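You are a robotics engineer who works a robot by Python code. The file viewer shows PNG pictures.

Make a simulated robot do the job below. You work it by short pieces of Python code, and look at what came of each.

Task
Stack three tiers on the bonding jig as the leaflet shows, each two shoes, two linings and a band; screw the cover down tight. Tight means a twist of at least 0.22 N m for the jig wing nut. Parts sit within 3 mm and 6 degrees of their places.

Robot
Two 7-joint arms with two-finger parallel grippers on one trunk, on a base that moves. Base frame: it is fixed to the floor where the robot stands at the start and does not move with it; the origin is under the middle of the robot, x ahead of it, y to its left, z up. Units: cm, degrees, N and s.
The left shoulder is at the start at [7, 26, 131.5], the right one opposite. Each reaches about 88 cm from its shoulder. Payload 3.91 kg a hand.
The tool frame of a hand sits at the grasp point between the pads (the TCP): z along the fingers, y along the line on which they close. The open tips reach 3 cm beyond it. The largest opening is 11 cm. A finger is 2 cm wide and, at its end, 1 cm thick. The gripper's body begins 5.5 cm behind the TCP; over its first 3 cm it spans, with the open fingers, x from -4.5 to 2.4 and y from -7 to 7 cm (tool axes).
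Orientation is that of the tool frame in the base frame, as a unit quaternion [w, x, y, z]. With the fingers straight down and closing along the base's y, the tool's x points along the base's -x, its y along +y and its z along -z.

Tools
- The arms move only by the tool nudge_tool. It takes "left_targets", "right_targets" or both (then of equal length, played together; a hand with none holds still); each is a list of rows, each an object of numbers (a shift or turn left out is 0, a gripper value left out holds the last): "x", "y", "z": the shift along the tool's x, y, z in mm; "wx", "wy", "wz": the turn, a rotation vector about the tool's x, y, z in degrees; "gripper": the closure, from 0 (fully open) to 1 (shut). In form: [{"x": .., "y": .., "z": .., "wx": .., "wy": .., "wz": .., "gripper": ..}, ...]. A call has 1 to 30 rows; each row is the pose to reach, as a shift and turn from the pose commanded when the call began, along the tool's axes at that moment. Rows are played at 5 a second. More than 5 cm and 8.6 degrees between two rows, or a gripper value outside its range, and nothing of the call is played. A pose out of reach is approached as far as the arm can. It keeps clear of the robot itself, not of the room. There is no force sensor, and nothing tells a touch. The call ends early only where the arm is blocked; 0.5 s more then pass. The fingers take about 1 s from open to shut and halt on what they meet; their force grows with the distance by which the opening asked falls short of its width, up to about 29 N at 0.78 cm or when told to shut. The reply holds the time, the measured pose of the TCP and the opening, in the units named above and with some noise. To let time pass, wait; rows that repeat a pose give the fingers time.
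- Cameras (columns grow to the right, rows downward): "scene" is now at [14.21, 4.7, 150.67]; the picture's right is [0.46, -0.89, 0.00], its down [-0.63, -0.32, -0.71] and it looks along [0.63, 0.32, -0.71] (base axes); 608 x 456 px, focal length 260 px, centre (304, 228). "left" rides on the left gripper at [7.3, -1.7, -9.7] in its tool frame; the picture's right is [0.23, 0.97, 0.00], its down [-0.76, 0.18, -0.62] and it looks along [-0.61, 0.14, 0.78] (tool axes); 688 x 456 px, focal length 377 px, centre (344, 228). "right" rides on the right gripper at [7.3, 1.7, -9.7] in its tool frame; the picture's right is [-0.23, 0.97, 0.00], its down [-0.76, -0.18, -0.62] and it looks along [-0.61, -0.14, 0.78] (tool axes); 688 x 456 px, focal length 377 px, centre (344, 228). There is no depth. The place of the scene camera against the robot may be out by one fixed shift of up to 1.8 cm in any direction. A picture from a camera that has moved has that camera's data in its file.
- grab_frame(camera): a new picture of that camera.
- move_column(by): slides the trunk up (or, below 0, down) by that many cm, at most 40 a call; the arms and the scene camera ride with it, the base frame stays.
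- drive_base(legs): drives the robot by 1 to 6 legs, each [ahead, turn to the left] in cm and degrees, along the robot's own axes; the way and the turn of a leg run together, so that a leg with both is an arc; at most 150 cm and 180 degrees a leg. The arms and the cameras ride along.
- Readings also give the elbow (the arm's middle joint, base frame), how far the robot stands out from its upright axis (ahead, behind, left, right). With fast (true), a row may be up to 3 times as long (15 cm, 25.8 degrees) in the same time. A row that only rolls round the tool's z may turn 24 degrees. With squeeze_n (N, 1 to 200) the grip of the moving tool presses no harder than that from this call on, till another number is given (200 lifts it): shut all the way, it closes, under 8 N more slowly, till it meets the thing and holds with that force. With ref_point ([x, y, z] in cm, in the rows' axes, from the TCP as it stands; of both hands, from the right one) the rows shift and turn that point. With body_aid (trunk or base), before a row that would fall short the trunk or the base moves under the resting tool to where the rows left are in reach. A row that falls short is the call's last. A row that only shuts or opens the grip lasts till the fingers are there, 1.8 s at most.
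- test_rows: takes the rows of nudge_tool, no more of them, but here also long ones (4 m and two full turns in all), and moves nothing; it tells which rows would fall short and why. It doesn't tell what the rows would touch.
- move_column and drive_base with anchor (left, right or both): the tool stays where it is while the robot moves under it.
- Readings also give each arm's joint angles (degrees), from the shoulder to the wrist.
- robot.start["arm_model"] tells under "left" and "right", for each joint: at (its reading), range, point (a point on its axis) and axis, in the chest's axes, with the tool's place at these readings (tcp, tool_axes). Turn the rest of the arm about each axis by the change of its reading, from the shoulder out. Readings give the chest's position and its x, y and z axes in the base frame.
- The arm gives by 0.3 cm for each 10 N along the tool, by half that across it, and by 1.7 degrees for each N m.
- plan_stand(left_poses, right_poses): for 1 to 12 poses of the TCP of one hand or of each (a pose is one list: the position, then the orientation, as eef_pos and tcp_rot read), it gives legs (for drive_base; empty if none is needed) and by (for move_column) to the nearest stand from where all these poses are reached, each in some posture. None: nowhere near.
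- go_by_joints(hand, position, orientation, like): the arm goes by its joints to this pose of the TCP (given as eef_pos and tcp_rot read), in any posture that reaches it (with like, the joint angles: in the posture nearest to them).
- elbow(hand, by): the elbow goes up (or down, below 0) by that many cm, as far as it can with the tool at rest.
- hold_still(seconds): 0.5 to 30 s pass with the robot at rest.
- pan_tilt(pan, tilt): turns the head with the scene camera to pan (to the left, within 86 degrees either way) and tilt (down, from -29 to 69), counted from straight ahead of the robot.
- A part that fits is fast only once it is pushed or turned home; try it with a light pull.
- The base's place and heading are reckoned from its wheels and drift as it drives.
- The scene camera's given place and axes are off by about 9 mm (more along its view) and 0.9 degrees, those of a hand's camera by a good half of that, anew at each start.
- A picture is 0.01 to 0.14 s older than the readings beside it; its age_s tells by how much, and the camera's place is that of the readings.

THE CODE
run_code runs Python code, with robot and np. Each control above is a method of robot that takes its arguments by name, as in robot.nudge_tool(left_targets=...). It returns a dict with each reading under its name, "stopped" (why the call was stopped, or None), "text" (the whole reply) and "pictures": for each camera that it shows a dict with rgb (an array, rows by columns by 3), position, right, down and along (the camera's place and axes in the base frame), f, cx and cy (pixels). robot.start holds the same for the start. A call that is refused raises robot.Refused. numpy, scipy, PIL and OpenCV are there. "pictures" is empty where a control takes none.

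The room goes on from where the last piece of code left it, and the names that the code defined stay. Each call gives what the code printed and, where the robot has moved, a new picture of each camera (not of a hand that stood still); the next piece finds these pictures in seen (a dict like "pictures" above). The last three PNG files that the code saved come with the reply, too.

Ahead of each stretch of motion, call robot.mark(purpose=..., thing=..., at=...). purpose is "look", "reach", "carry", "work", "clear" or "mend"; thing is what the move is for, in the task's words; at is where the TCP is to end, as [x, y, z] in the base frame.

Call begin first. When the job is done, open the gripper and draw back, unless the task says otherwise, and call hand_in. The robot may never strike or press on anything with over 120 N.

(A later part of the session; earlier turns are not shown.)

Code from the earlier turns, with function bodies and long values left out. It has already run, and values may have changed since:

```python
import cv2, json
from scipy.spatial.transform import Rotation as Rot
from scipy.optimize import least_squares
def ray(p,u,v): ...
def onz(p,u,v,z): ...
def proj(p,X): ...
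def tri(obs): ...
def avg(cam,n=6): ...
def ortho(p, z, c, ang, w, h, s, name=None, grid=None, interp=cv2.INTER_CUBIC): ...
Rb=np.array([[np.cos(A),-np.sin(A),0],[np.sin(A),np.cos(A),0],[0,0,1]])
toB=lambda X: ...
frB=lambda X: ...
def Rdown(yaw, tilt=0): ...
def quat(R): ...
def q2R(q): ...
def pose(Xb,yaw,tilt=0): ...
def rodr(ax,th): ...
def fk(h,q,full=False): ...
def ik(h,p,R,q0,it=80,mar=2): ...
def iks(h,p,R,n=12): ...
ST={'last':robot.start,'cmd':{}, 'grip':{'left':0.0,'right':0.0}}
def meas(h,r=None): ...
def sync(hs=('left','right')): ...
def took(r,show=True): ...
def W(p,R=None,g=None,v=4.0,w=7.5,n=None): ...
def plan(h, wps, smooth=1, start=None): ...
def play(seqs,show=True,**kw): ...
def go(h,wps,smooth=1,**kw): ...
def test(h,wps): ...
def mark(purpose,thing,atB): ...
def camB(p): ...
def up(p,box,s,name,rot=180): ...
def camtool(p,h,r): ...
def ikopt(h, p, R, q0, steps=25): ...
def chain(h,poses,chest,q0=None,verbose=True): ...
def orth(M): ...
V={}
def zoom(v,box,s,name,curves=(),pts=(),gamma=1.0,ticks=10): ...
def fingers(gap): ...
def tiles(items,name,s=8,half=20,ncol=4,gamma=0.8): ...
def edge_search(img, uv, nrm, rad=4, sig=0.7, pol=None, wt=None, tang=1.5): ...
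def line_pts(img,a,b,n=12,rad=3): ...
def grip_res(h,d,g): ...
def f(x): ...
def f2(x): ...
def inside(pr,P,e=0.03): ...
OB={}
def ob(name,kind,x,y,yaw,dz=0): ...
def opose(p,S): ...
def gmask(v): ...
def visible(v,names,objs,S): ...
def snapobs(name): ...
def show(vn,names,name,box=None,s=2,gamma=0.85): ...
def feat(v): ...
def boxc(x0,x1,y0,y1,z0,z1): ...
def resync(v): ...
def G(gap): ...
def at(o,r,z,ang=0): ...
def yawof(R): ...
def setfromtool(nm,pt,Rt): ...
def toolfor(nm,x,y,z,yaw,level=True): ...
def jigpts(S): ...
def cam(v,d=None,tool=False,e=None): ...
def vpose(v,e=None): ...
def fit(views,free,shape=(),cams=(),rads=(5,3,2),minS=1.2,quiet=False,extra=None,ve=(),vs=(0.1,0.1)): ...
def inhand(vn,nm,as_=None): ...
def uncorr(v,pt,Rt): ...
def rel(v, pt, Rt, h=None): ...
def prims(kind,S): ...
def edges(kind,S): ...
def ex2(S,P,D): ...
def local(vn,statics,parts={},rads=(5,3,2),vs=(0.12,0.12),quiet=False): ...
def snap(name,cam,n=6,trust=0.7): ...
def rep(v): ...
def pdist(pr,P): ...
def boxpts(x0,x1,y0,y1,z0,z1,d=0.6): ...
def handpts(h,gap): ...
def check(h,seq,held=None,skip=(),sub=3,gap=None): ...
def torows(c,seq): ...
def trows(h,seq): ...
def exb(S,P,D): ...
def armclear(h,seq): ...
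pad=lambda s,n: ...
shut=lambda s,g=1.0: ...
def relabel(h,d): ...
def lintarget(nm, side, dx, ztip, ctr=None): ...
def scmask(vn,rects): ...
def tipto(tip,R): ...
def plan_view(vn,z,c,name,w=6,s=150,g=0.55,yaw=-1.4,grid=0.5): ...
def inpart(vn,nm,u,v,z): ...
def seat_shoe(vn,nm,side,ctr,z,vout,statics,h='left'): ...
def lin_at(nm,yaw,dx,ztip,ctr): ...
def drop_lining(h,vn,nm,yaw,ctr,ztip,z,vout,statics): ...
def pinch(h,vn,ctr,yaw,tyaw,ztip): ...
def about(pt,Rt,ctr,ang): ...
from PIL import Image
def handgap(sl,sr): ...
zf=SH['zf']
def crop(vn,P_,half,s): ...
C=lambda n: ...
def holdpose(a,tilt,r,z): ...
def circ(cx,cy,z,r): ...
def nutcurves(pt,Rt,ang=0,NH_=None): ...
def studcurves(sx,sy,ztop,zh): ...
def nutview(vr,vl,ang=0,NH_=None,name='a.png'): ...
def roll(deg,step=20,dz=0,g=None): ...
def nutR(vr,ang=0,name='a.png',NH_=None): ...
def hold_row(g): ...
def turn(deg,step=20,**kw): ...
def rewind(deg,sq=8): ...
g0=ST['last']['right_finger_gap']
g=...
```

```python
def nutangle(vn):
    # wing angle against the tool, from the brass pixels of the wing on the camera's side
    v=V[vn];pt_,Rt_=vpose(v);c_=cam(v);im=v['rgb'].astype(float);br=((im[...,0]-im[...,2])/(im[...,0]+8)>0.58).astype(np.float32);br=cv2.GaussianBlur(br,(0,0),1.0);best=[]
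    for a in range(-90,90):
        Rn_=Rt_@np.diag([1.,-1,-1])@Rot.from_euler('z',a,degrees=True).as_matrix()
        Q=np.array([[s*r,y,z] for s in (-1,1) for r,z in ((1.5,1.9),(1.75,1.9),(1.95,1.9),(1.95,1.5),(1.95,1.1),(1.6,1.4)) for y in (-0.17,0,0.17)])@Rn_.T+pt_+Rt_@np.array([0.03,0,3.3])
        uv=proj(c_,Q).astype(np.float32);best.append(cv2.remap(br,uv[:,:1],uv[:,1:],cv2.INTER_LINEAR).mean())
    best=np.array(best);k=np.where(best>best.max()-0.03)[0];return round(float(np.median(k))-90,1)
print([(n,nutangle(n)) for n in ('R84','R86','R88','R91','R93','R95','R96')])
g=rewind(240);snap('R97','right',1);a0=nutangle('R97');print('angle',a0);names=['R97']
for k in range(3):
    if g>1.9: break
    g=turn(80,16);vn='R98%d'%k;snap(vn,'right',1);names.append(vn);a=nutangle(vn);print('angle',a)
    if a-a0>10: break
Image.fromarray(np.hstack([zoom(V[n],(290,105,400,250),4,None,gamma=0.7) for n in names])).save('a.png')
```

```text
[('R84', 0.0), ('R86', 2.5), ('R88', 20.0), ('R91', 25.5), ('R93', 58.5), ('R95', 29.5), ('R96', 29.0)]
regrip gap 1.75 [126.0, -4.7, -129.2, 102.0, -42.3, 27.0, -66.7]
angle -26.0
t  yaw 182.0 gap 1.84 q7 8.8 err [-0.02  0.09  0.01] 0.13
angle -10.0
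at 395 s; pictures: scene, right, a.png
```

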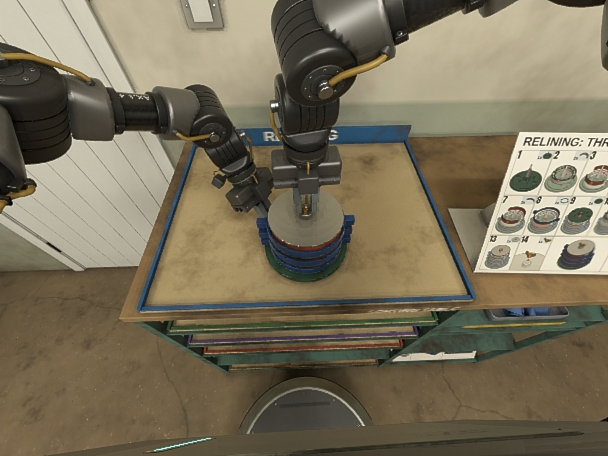

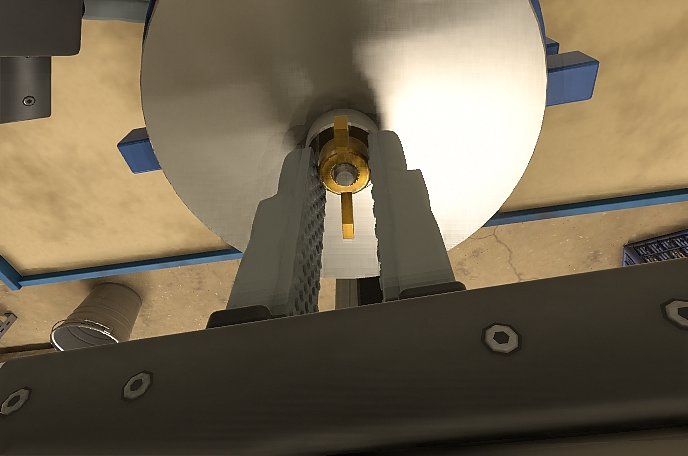

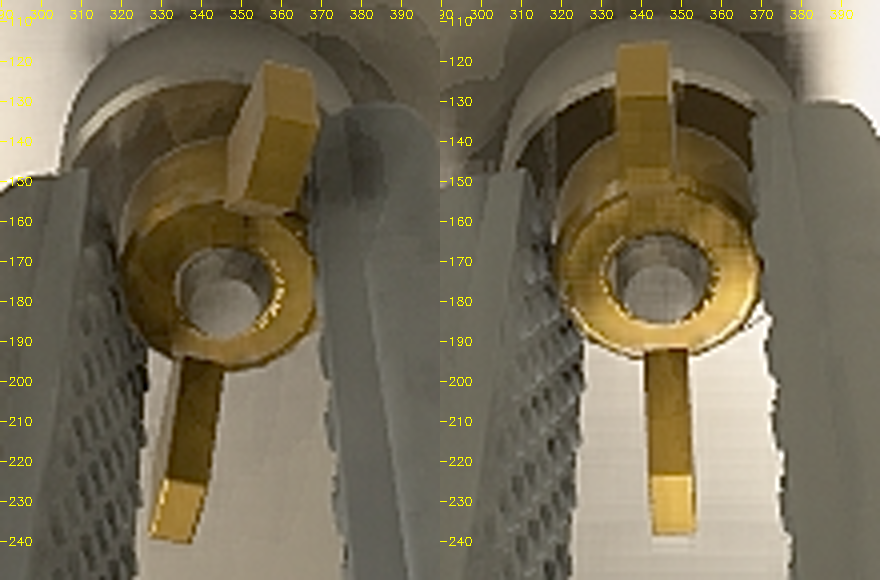

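```python
g=turn(40,10);snap('R99','right',2);print('angle',nutangle('R99'))
Image.fromarray(np.hstack([zoom(V[n],(290,105,400,250),5,None,gamma=0.7) for n in ('R980','R99')])).save('a.png')
```

```text
t  yaw 142.0 gap 1.78 q7 47.2 err [-0.01  0.12  0.01] -0.02
angle 25.5
at 396 s; pictures: scene, right, a.png
```

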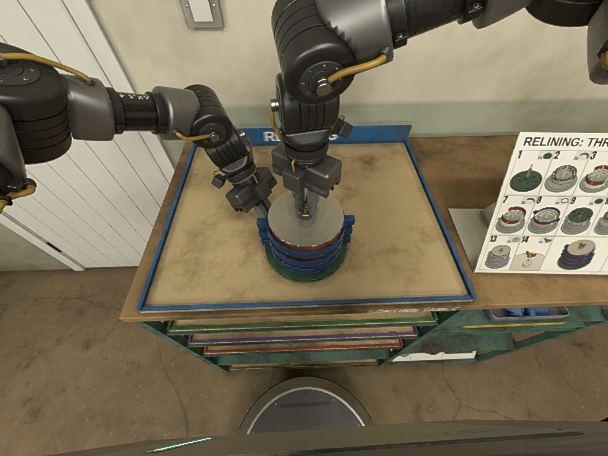

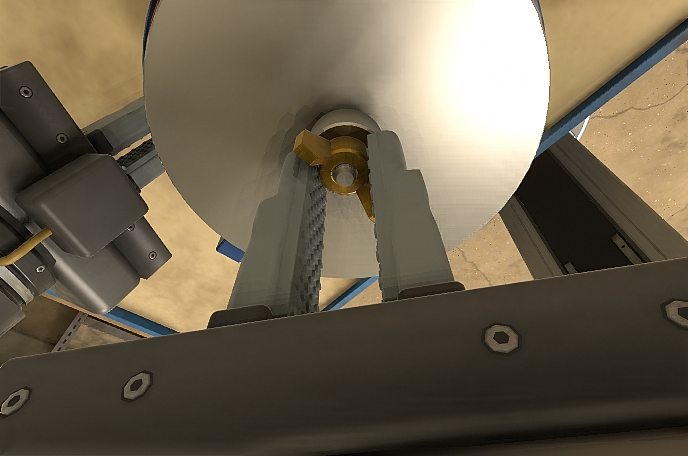

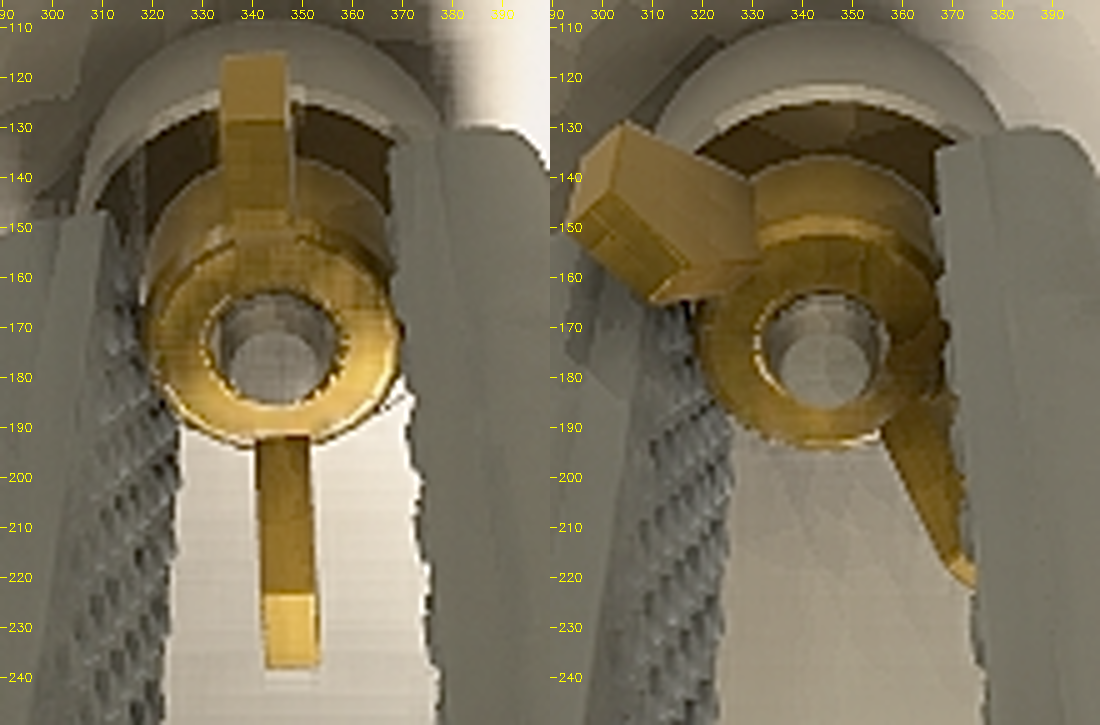

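```python
snap('S58','scene',8);scmask('S58',[(200,100,276,228),(270,100,345,215)]);snap('L94','left',4);V['L94']['e']=V['L93']['e'].copy()
B0={k:OB[k]['p'].copy() for k in OB}
fit({'S58':['jig','b1','b2','b3','cov'],'L94':['jig','b1','b2']},{'jig':[0,1],'b1':[0,1,3],'b2':[0,1,3],'b3':[0,1,3]},ve=['L94'],rads=(3,2),vs=(0.5,0.3))
for k in OB: OB[k]['p']=B0[k]
d=np.abs(V['L94']['rgb'].astype(int)-V['L93']['rgb'].astype(int)).sum(2)
Image.fromarray(np.vstack([zoom(V['L93'],(110,120,490,290),3,None,gamma=0.6),zoom(V['L94'],(110,120,490,290),3,None,gamma=0.6)])).save('a.png')
Image.fromarray(np.hstack([zoom(V[n],(250,180,360,290),7,None,gamma=0.7) for n in ('S54','S58')])).save('b.png')
```

```text
S58/jig n77 0.10  S58/b1 n97 0.35  S58/b2 n100 0.40  S58/b3 n100 0.16  S58/cov n40 0.31  L94/jig n71 0.21  L94/b1 n53 0.45  L94/b2 n12 0.28
  jig [72.557 -2.358  0.    -1.36   0.     0.   ] sd [0.026 0.025]
  b1 [ 72.512  -2.42    1.55  178.159   0.      0.   ] sd [0.027 0.025 0.298]
  b2 [ 72.348  -2.259   4.97  177.942   0.      0.   ] sd [0.038 0.029 0.434]
  b3 [ 72.595  -2.336   8.33  178.866   0.      0.   ] sd [0.03  0.036 0.67 ]
  L94 [0.088 0.101 0.398 0.04  0.079 0.154]
at 396 s; pictures: a.png, b.png
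```

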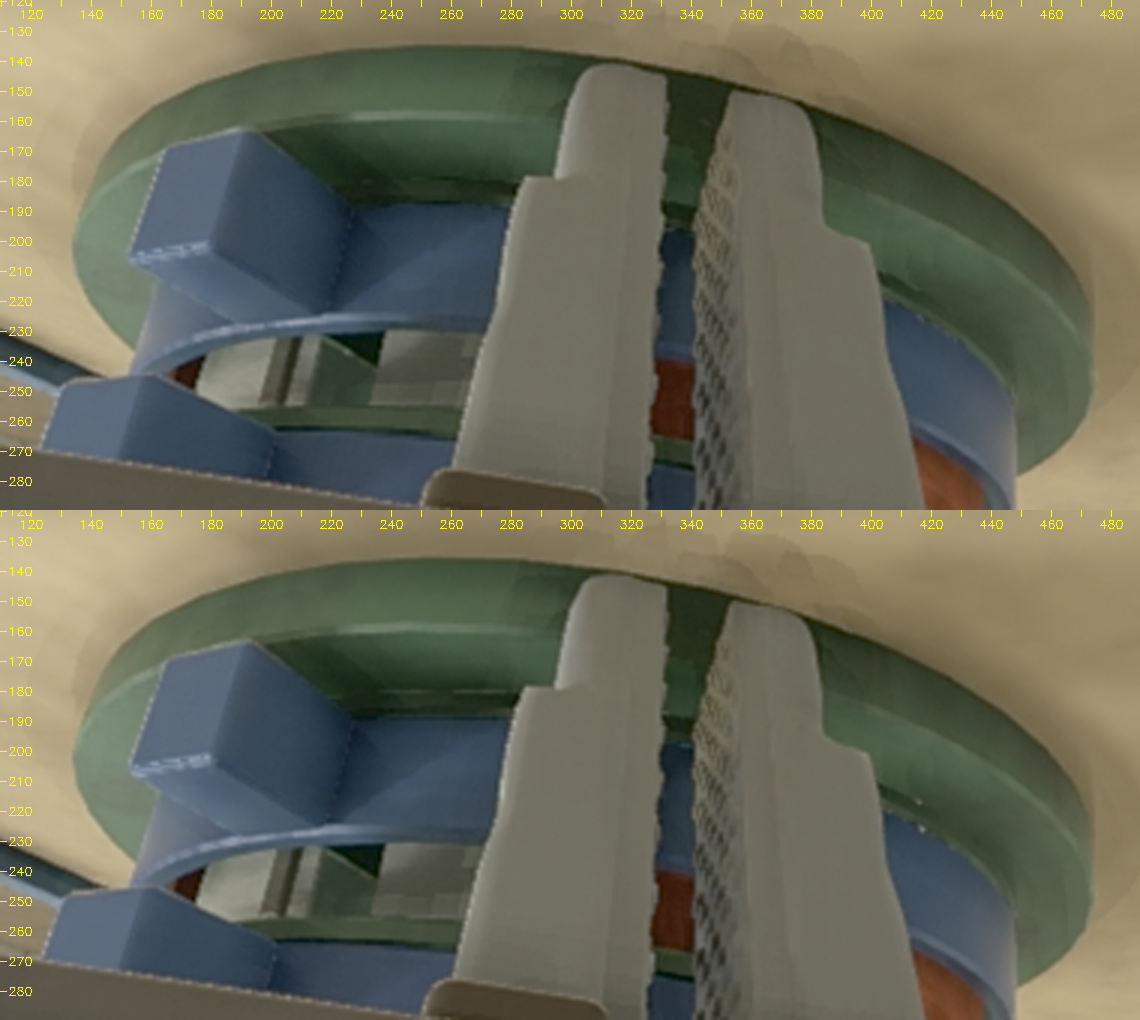

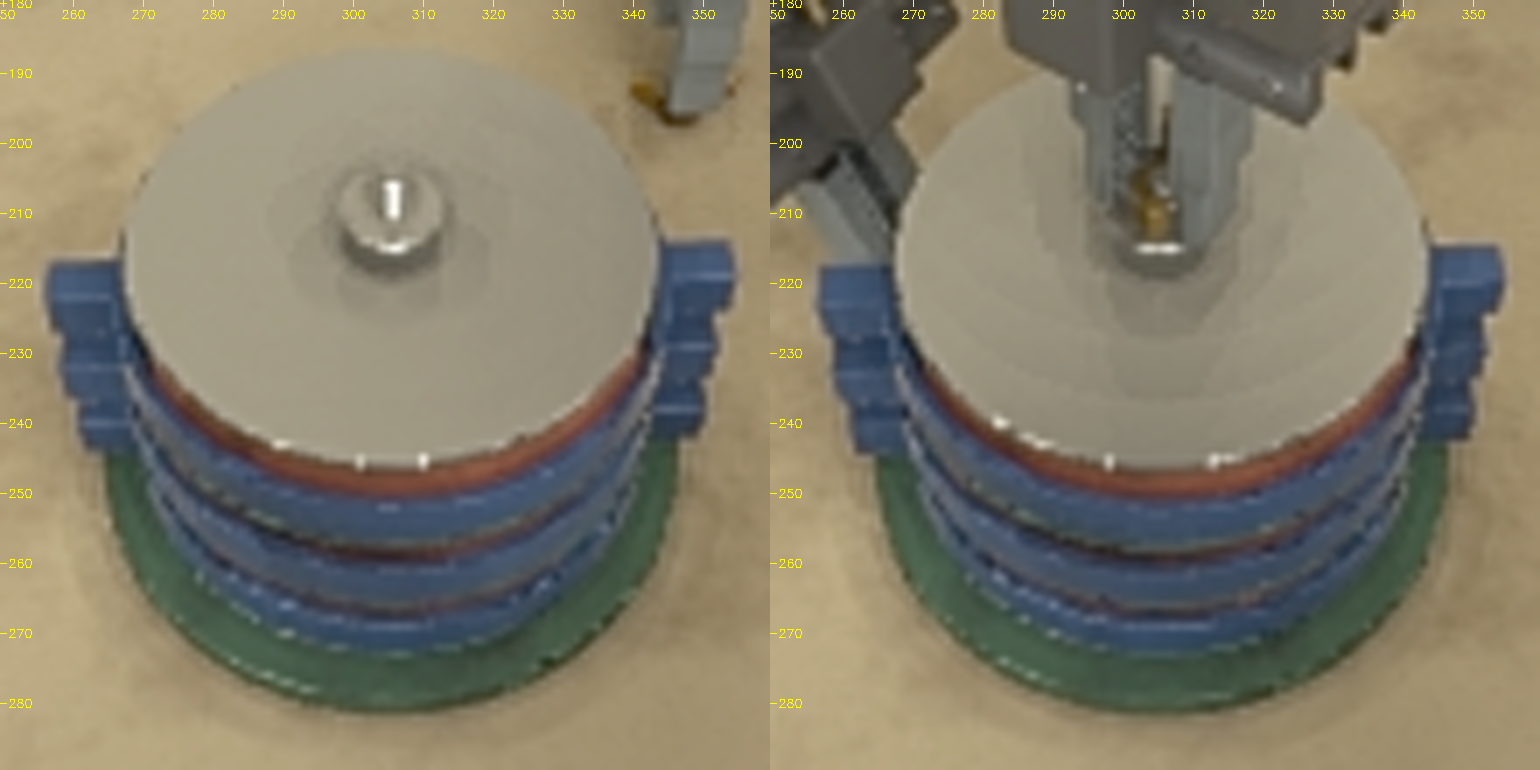

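```python
def state(vn,n=8):
    v=snap(vn,'right',n);dy=np.degrees(Rot.from_matrix(v['Rt']@v['cmd'][1].T).as_rotvec())
    print(vn,'cmd yaw %.1f'%yawof(v['cmd'][1]),'wrist lag',dy.round(2),'raw-cmd',(v['raw']-v['cmd'][0]).round(2),'gap',v['gap'],'q',ST['last']['right_joint angles'],'nut',nutangle(vn))
def side(names,name='a.png',box=(285,115,385,230),s=7): Image.fromarray(np.hstack([zoom(V[n],box,s,None,gamma=0.6,ticks=5) for n in names])).save(name)
state('T0')
mark('work','wing nut',toB(ST['cmd']['right'][0]))
play({'right':hold_row(1.0)+roll(10,3.4)},show=False,squeeze_n=200)
state('T1');side(['T0','T1'])
```

```text
T0 cmd yaw 142.0 wrist lag [-0.15 -0.2  -0.01] raw-cmd [0.1  0.06 0.24] gap 1.78 q [116.9, 0.2, -114.9, 99.9, -61.3, 22.2, 47.2] nut 25.5
T1 cmd yaw 132.0 wrist lag [-0.17 -0.19  0.39] raw-cmd [0.1  0.14 0.26] gap 1.72 q [116.0, 0.5, -113.6, 99.6, -63.0, 21.8, 56.1] nut 26.5
at 397 s; pictures: scene, right, a.png
```

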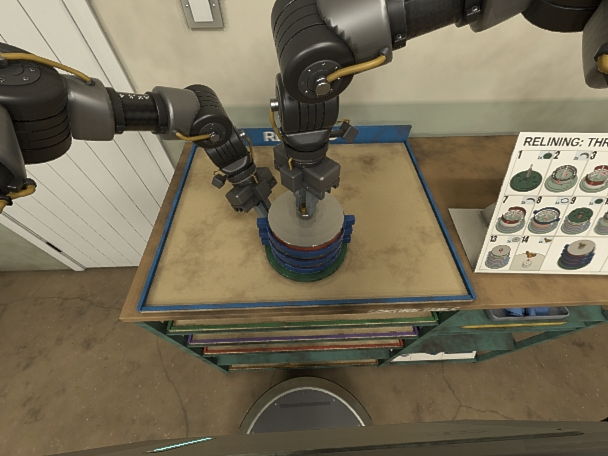

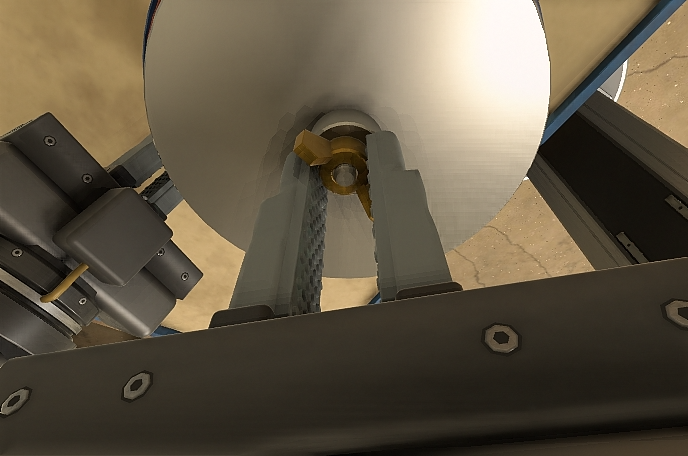

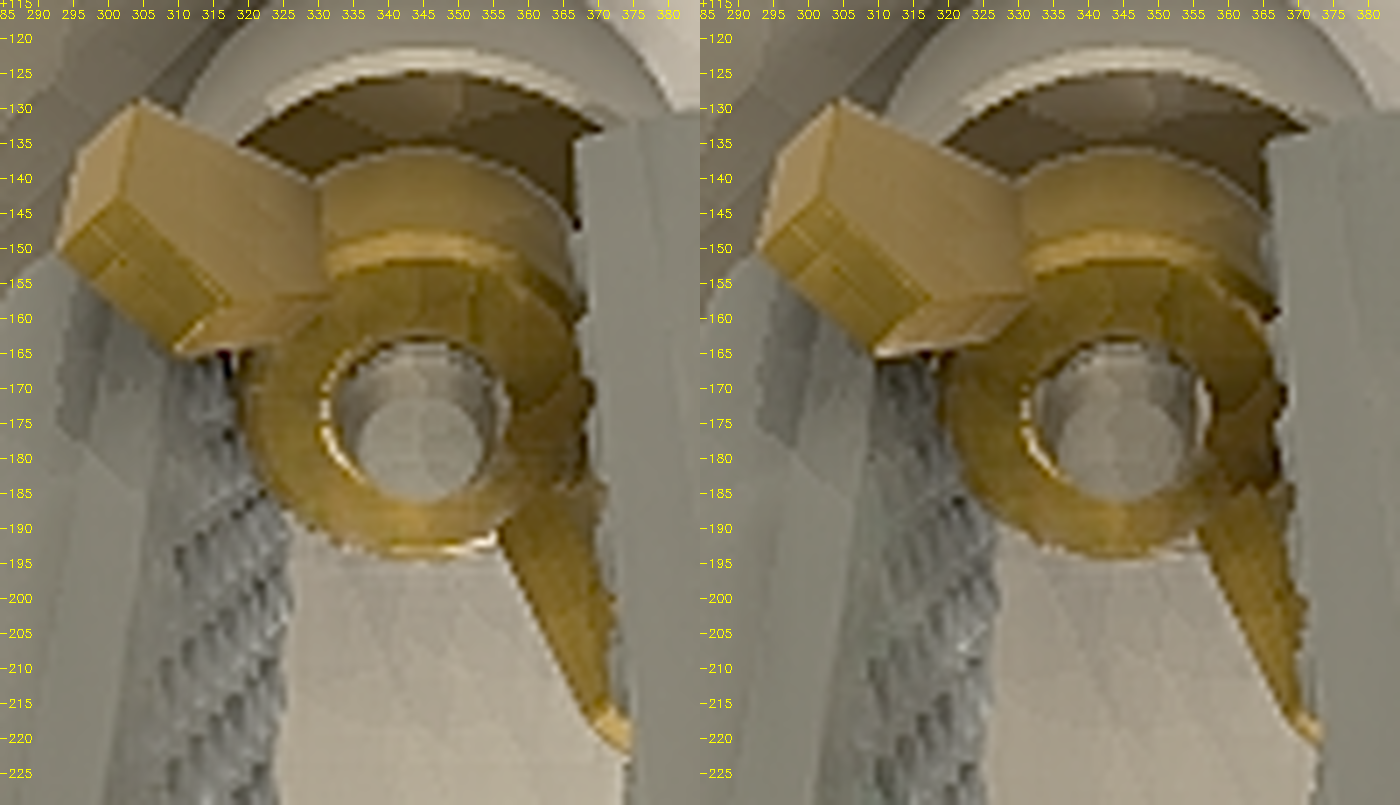

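```python
play({'right':roll(12,4)},show=False)
state('T2');side(['T1','T2'])
```

```text
T2 cmd yaw 120.0 wrist lag [-0.23 -0.36  0.63] raw-cmd [0.13 0.06 0.3 ] gap 1.77 q [115.0, 0.8, -111.9, 99.4, -65.1, 20.9, 67.4] nut 29.0
at 398 s; pictures: scene, right, a.png
```

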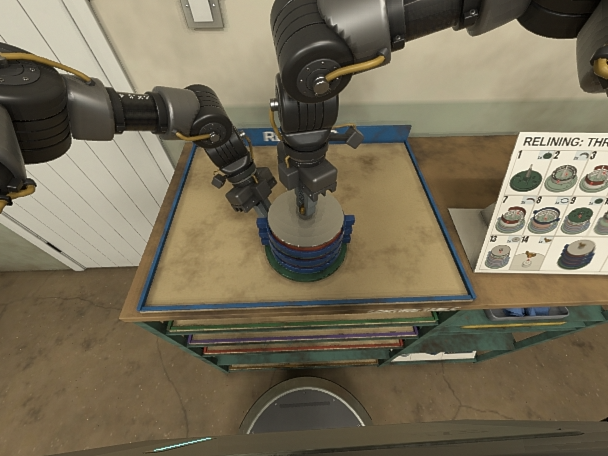

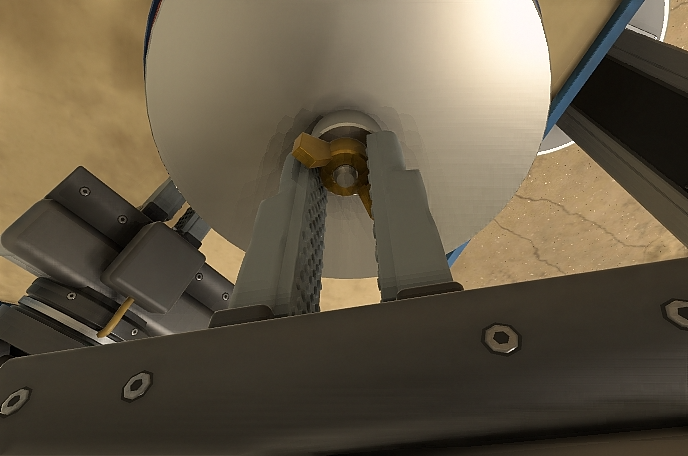

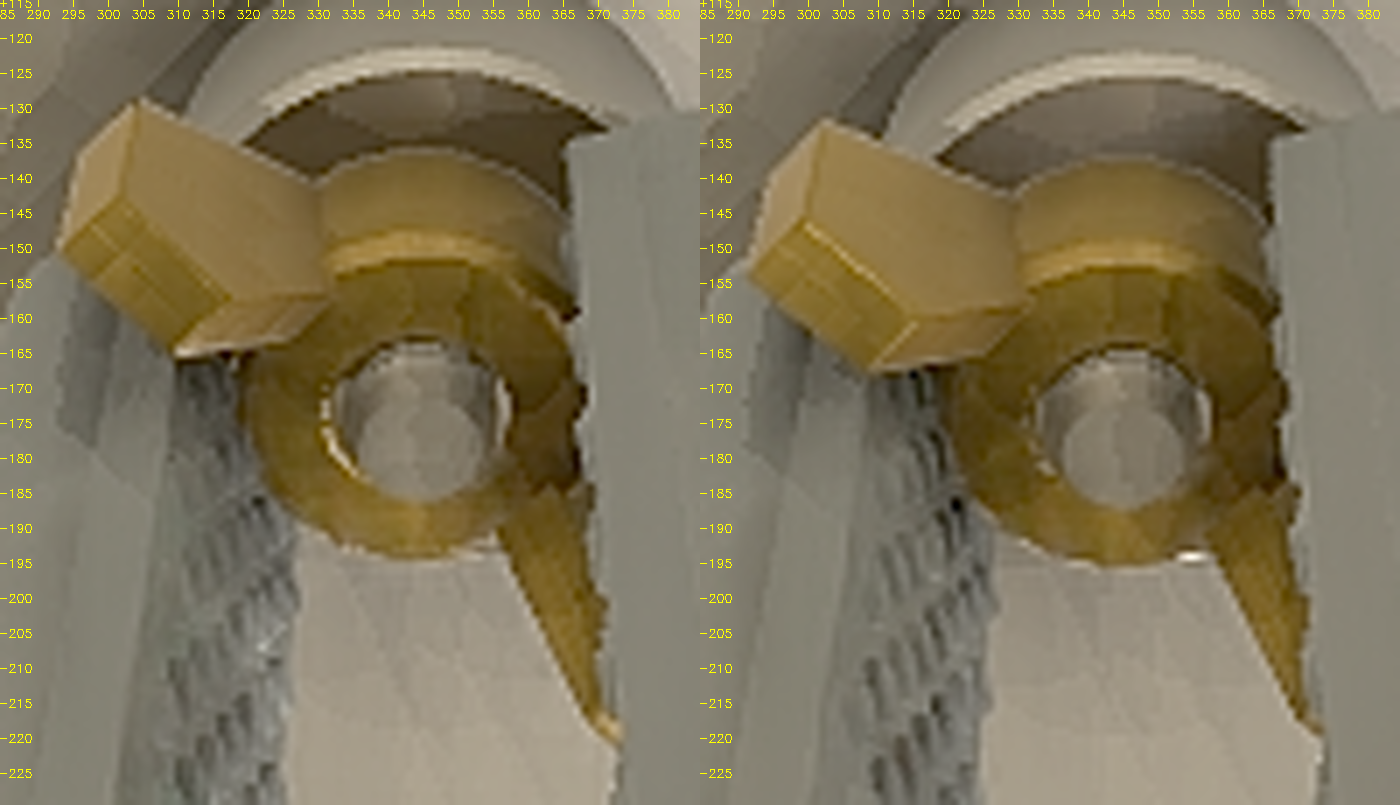

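```python
play({'right':roll(8,2.7)},show=False)
state('T3');side(['T2','T3']);snap('L95','left',4)
Image.fromarray(np.vstack([zoom(V['L94'],(110,120,490,290),3,None,gamma=0.6),zoom(V['L95'],(110,120,490,290),3,None,gamma=0.6)])).save('b.png')
```

```text
T3 cmd yaw 112.0 wrist lag [-0.15 -0.3   0.77] raw-cmd [0.03 0.03 0.26] gap 1.77 q [114.3, 1.1, -110.9, 99.0, -66.4, 20.7, 74.7] nut 30.0
at 399 s; pictures: scene, right, a.png, b.png
```

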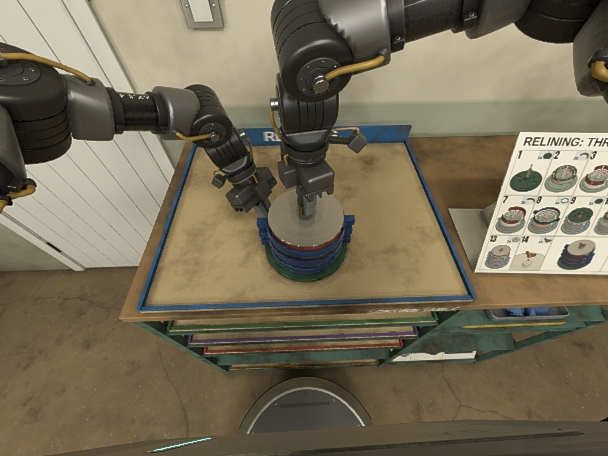

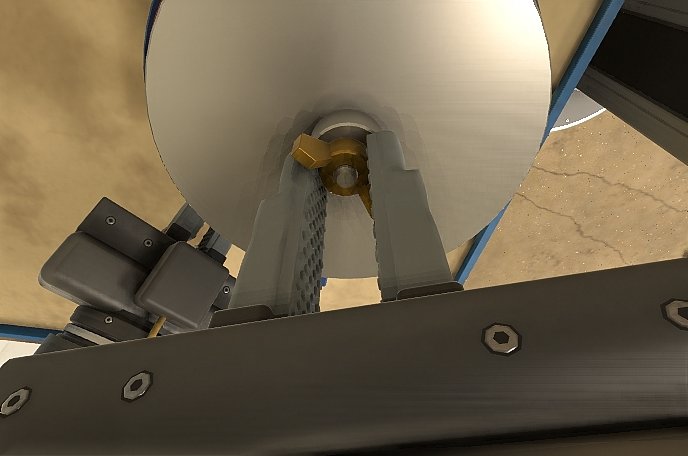

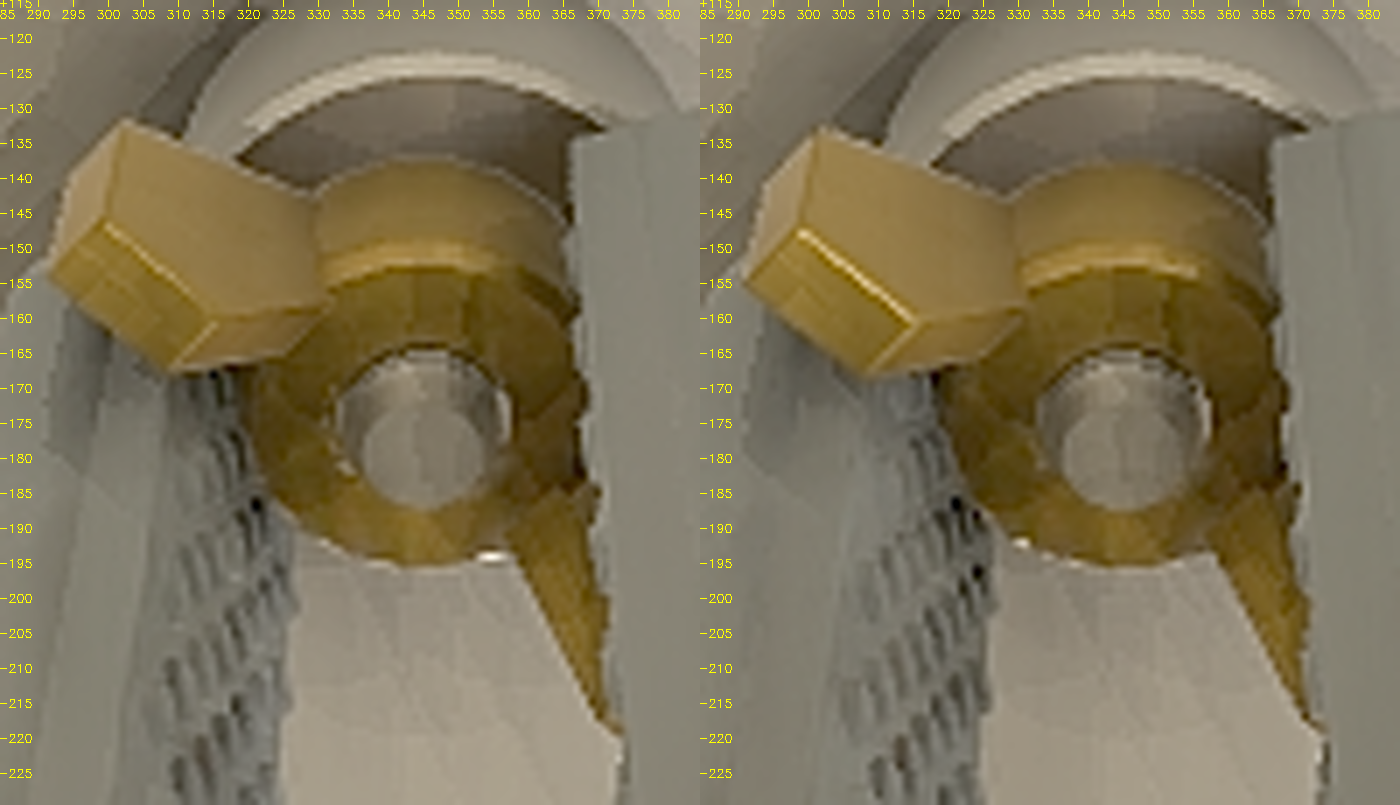

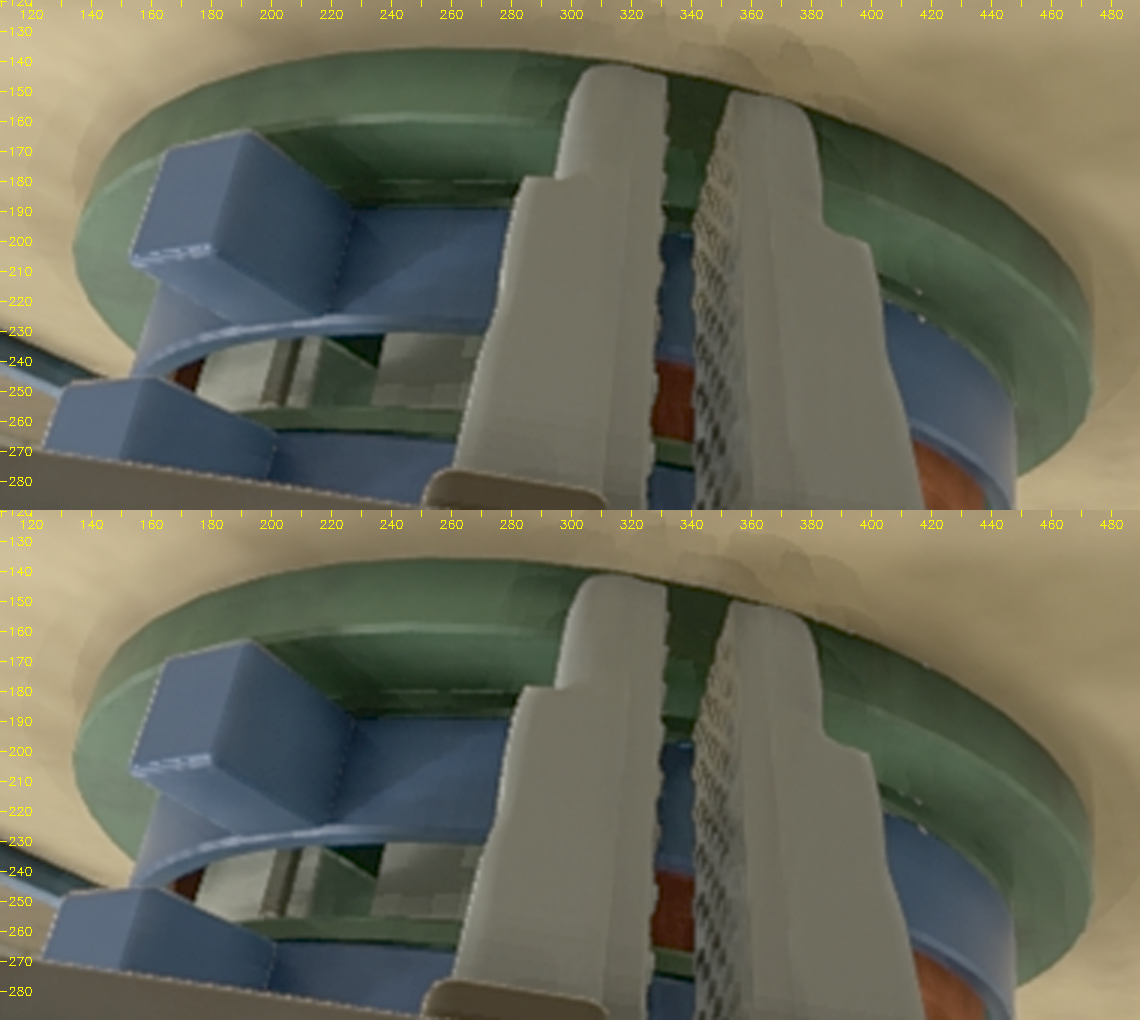

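```python
state('T3b',12)
mark('clear','wing nut',toB(ST['cmd']['right'][0])+[0,0,6])
play({'right':hold_row(G(5.2))},show=False)
state('T4',12);side(['T3b','T4'])
dy=lambda n:np.degrees(Rot.from_matrix(V[n]['Rt']@V[n]['cmd'][1].T).as_rotvec()[2])
print('spring back',dy('T3b')-dy('T4'),'deg ->',(dy('T3b')-dy('T4'))/1.7,'N m')
Image.fromarray(np.hstack([zoom(V[n],(0,60,688,400),1,None) for n in ('T3b','T4')])).save('b.png')
def feats(a,b,box):
    x0,y0,x1,y1=box;A=cv2.cvtColor(V[a]['rgb'],cv2.COLOR_RGB2GRAY);B=cv2.cvtColor(V[b]['rgb'],cv2.COLOR_RGB2GRAY);m=np.zeros_like(A);m[y0:y1,x0:x1]=255
    p=cv2.goodFeaturesToTrack(A,60,0.02,5,mask=m);q,s,e=cv2.calcOpticalFlowPyrLK(A,B,p,None,winSize=(15,15));return p[s==1],q[s==1]
p,q=feats('T3b','T4',(570,60,680,240));ca=cam(V['T3b'])
ang=[np.degrees(np.arctan2(*ray(ca,*b)[1::-1])-np.arctan2(*ray(ca,*a)[1::-1])) for a,b in zip(p,q)];print('from the floor pattern',np.median(ang),np.std(ang),len(ang))
```

```text
T3b cmd yaw 112.0 wrist lag [-0.15 -0.3   0.77] raw-cmd [0.03 0.03 0.26] gap 1.77 q [114.3, 1.1, -110.9, 99.0, -66.4, 20.7, 74.7] nut 30.0
T4 cmd yaw 112.0 wrist lag [-0.14 -0.21  0.24] raw-cmd [ 0.2  -0.    0.31] gap 5.15 q [114.3, 1.1, -110.8, 99.0, -66.5, 20.7, 75.1] nut 33.0
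spring back 0.5263050405233816 deg -> 0.3095912003078715 N m
from the floor pattern 0.6759510408748763 0.1529968522189235 60
at 400 s; pictures: scene, right, a.png, b.png
```

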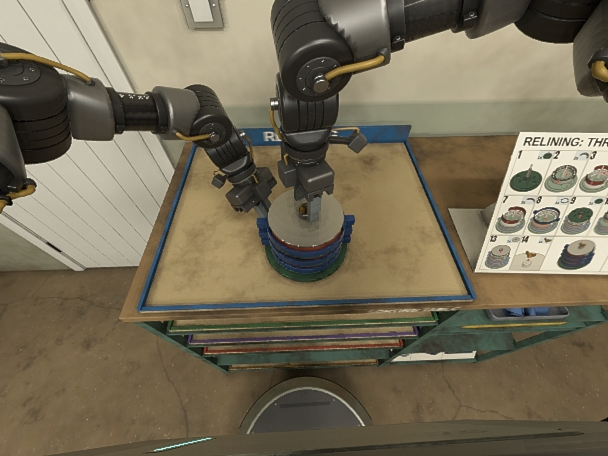

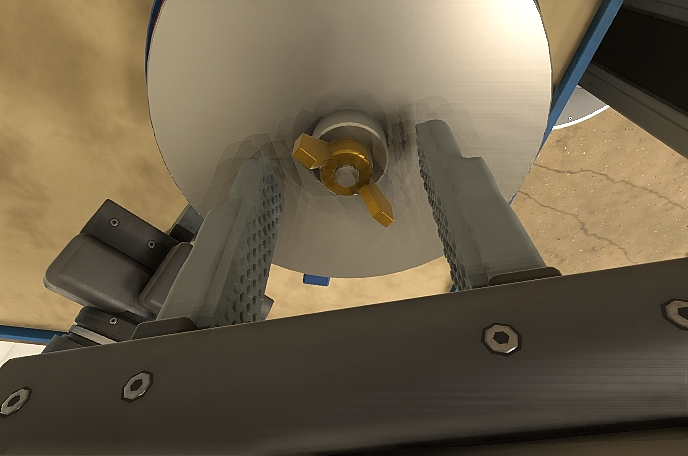

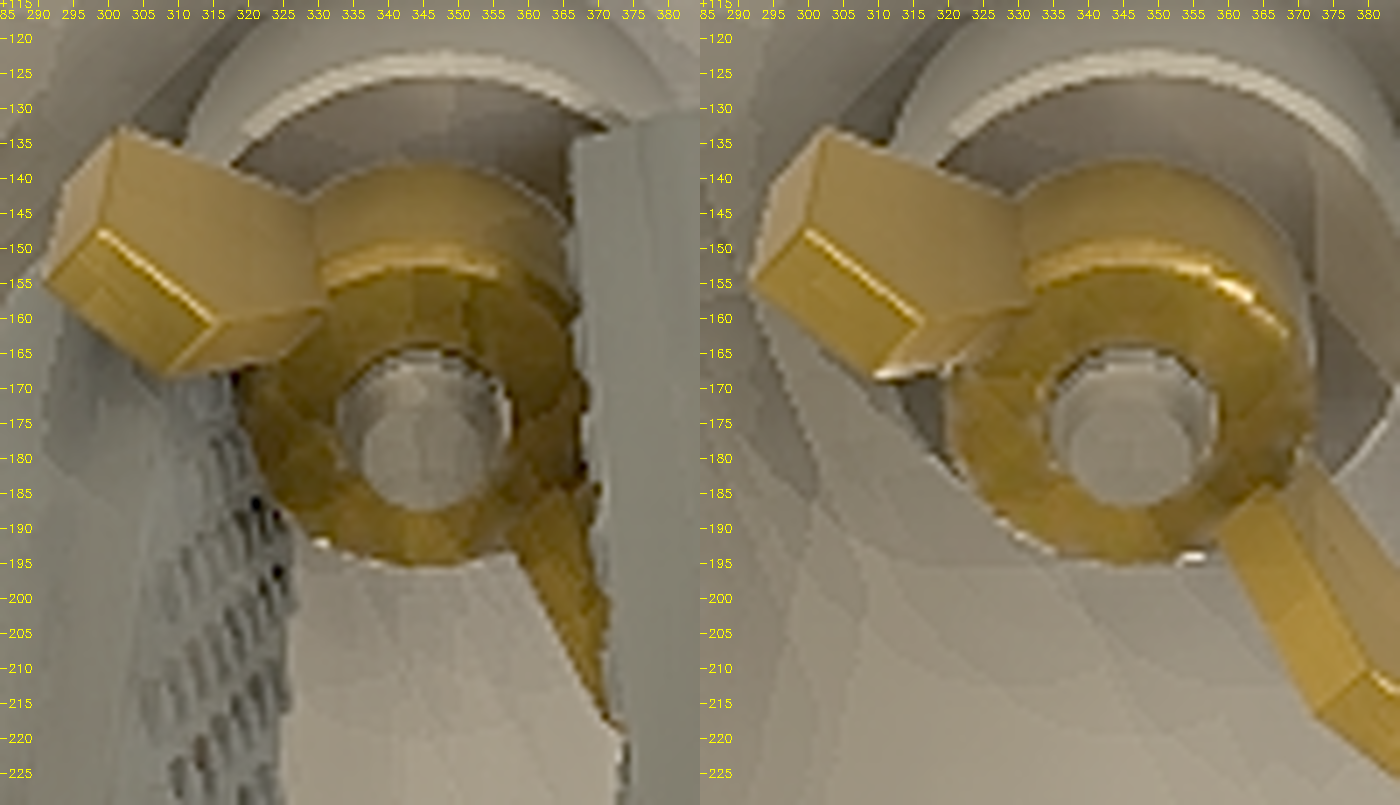

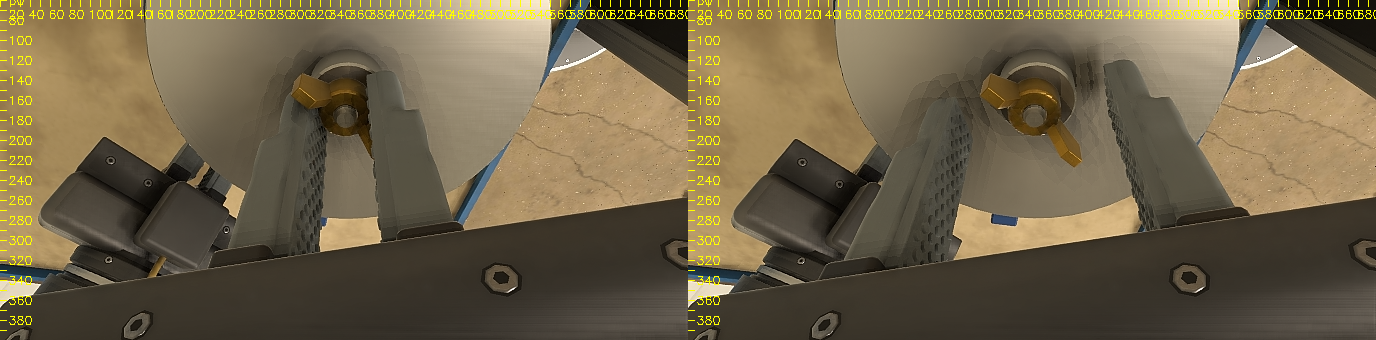

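```python
ca=cam(V['T3b']);rows=[]
for box,z in (((560,120,686,250),0.),((575,70,620,130),30.),((5,5,135,190),zf),((565,2,600,30),zf),((170,5,520,100),100.7)):
    try: p,q=feats('T3b','T4',box)
    except Exception as e: continue
    if z in (0.,zf): rows+=[(onz(ca,*a,z),b) for a,b in zip(p,q)];print(box,len(p),np.median(q-p,axis=0))
Xw=np.array([r[0] for r in rows]);uv=np.array([r[1] for r in rows])
def rs(x):
    R=Rot.from_rotvec(np.radians(x[:3])).as_matrix();c2=dict(ca);c2['position']=ca['position']+x[3:]
    for k in ('right','down','along'): c2[k]=R@ca[k]
    return np.r_[(proj(c2,Xw)-uv).ravel(),x[3:]/0.3]
s=least_squares(rs,np.zeros(6),loss='soft_l1',f_scale=0.2);print('rotation',s.x[:3].round(3),'shift',s.x[3:].round(3),'median res',np.median(np.abs(s.fun)).round(3),'-> N m',round(-s.x[2]/1.7,2))
```

```text
(560, 120, 686, 250) 59 [ 3.975 -2.5  ]
(5, 5, 135, 190) 60 [3.647 2.605]
(565, 2, 600, 30) 9 [ 0.016 -0.928]
rotation [ 0.172 -0.127 -0.558] shift [-0.109 -0.167  0.027] median res 0.311 -> N m 0.33
at 400 s; pictures: none, as the robot has not moved
```

```python
mark('work','wing nut',toB(ST['cmd']['right'][0]))
play({'right':hold_row(1.0)+roll(14,3.5)},show=False)
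state('T5',6);snap('L96','left',3)
mark('clear','wing nut',toB(ST['cmd']['right'][0])+[0,0,6])
play({'right':hold_row(G(5.2))},show=False)
state('T6',6);side(['T5','T6']);print('spring back',dy('T5')-dy('T6'),'deg ->',(dy('T5')-dy('T6'))/1.7,'N m')
ca=cam(V['T5']);rows=[]
for box,z in (((570,120,686,250),0.),((5,5,135,170),zf)):
    p,q=feats('T5','T6',box);rows+=[(onz(ca,*a,z),b) for a,b in zip(p,q)];print(box,len(p),np.median(q-p,axis=0))
Xw=np.array([r[0] for r in rows]);uv=np.array([r[1] for r in rows])
s=least_squares(rs,np.zeros(6),loss='soft_l1',f_scale=0.2);print('rotation',s.x[:3].round(3),'shift',s.x[3:].round(3),'-> N m',round(-s.x[2]/1.7,2))
Image.fromarray(np.vstack([zoom(V['L94'],(110,120,490,290),3,None,gamma=0.6),zoom(V['L96'],(110,120,490,290),3,None,gamma=0.6)])).save('b.png')
```

```text
T5 cmd yaw 98.0 wrist lag [-0.13 -0.29  0.27] raw-cmd [ 0.08 -0.03  0.41] gap 5.17 q [113.0, 1.5, -108.9, 98.8, -68.7, 19.7, 88.7] nut 46.5
T6 cmd yaw 98.0 wrist lag [-0.15 -0.27  0.34] raw-cmd [ 0.07 -0.02  0.41] gap 5.17 q [113.0, 1.5, -108.9, 98.8, -68.7, 19.8, 88.6] nut 47.0
spring back -0.07184963022874036 deg -> -0.042264488369847274 N m
(570, 120, 686, 250) 60 [ 0.854 -0.934]
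(5, 5, 135, 170) 60 [0.452 0.664]
rotation [ 0.047 -0.044 -0.156] shift [-0.104 -0.036  0.083] -> N m 0.09
at 402 s; pictures: scene, right, a.png, b.png
```

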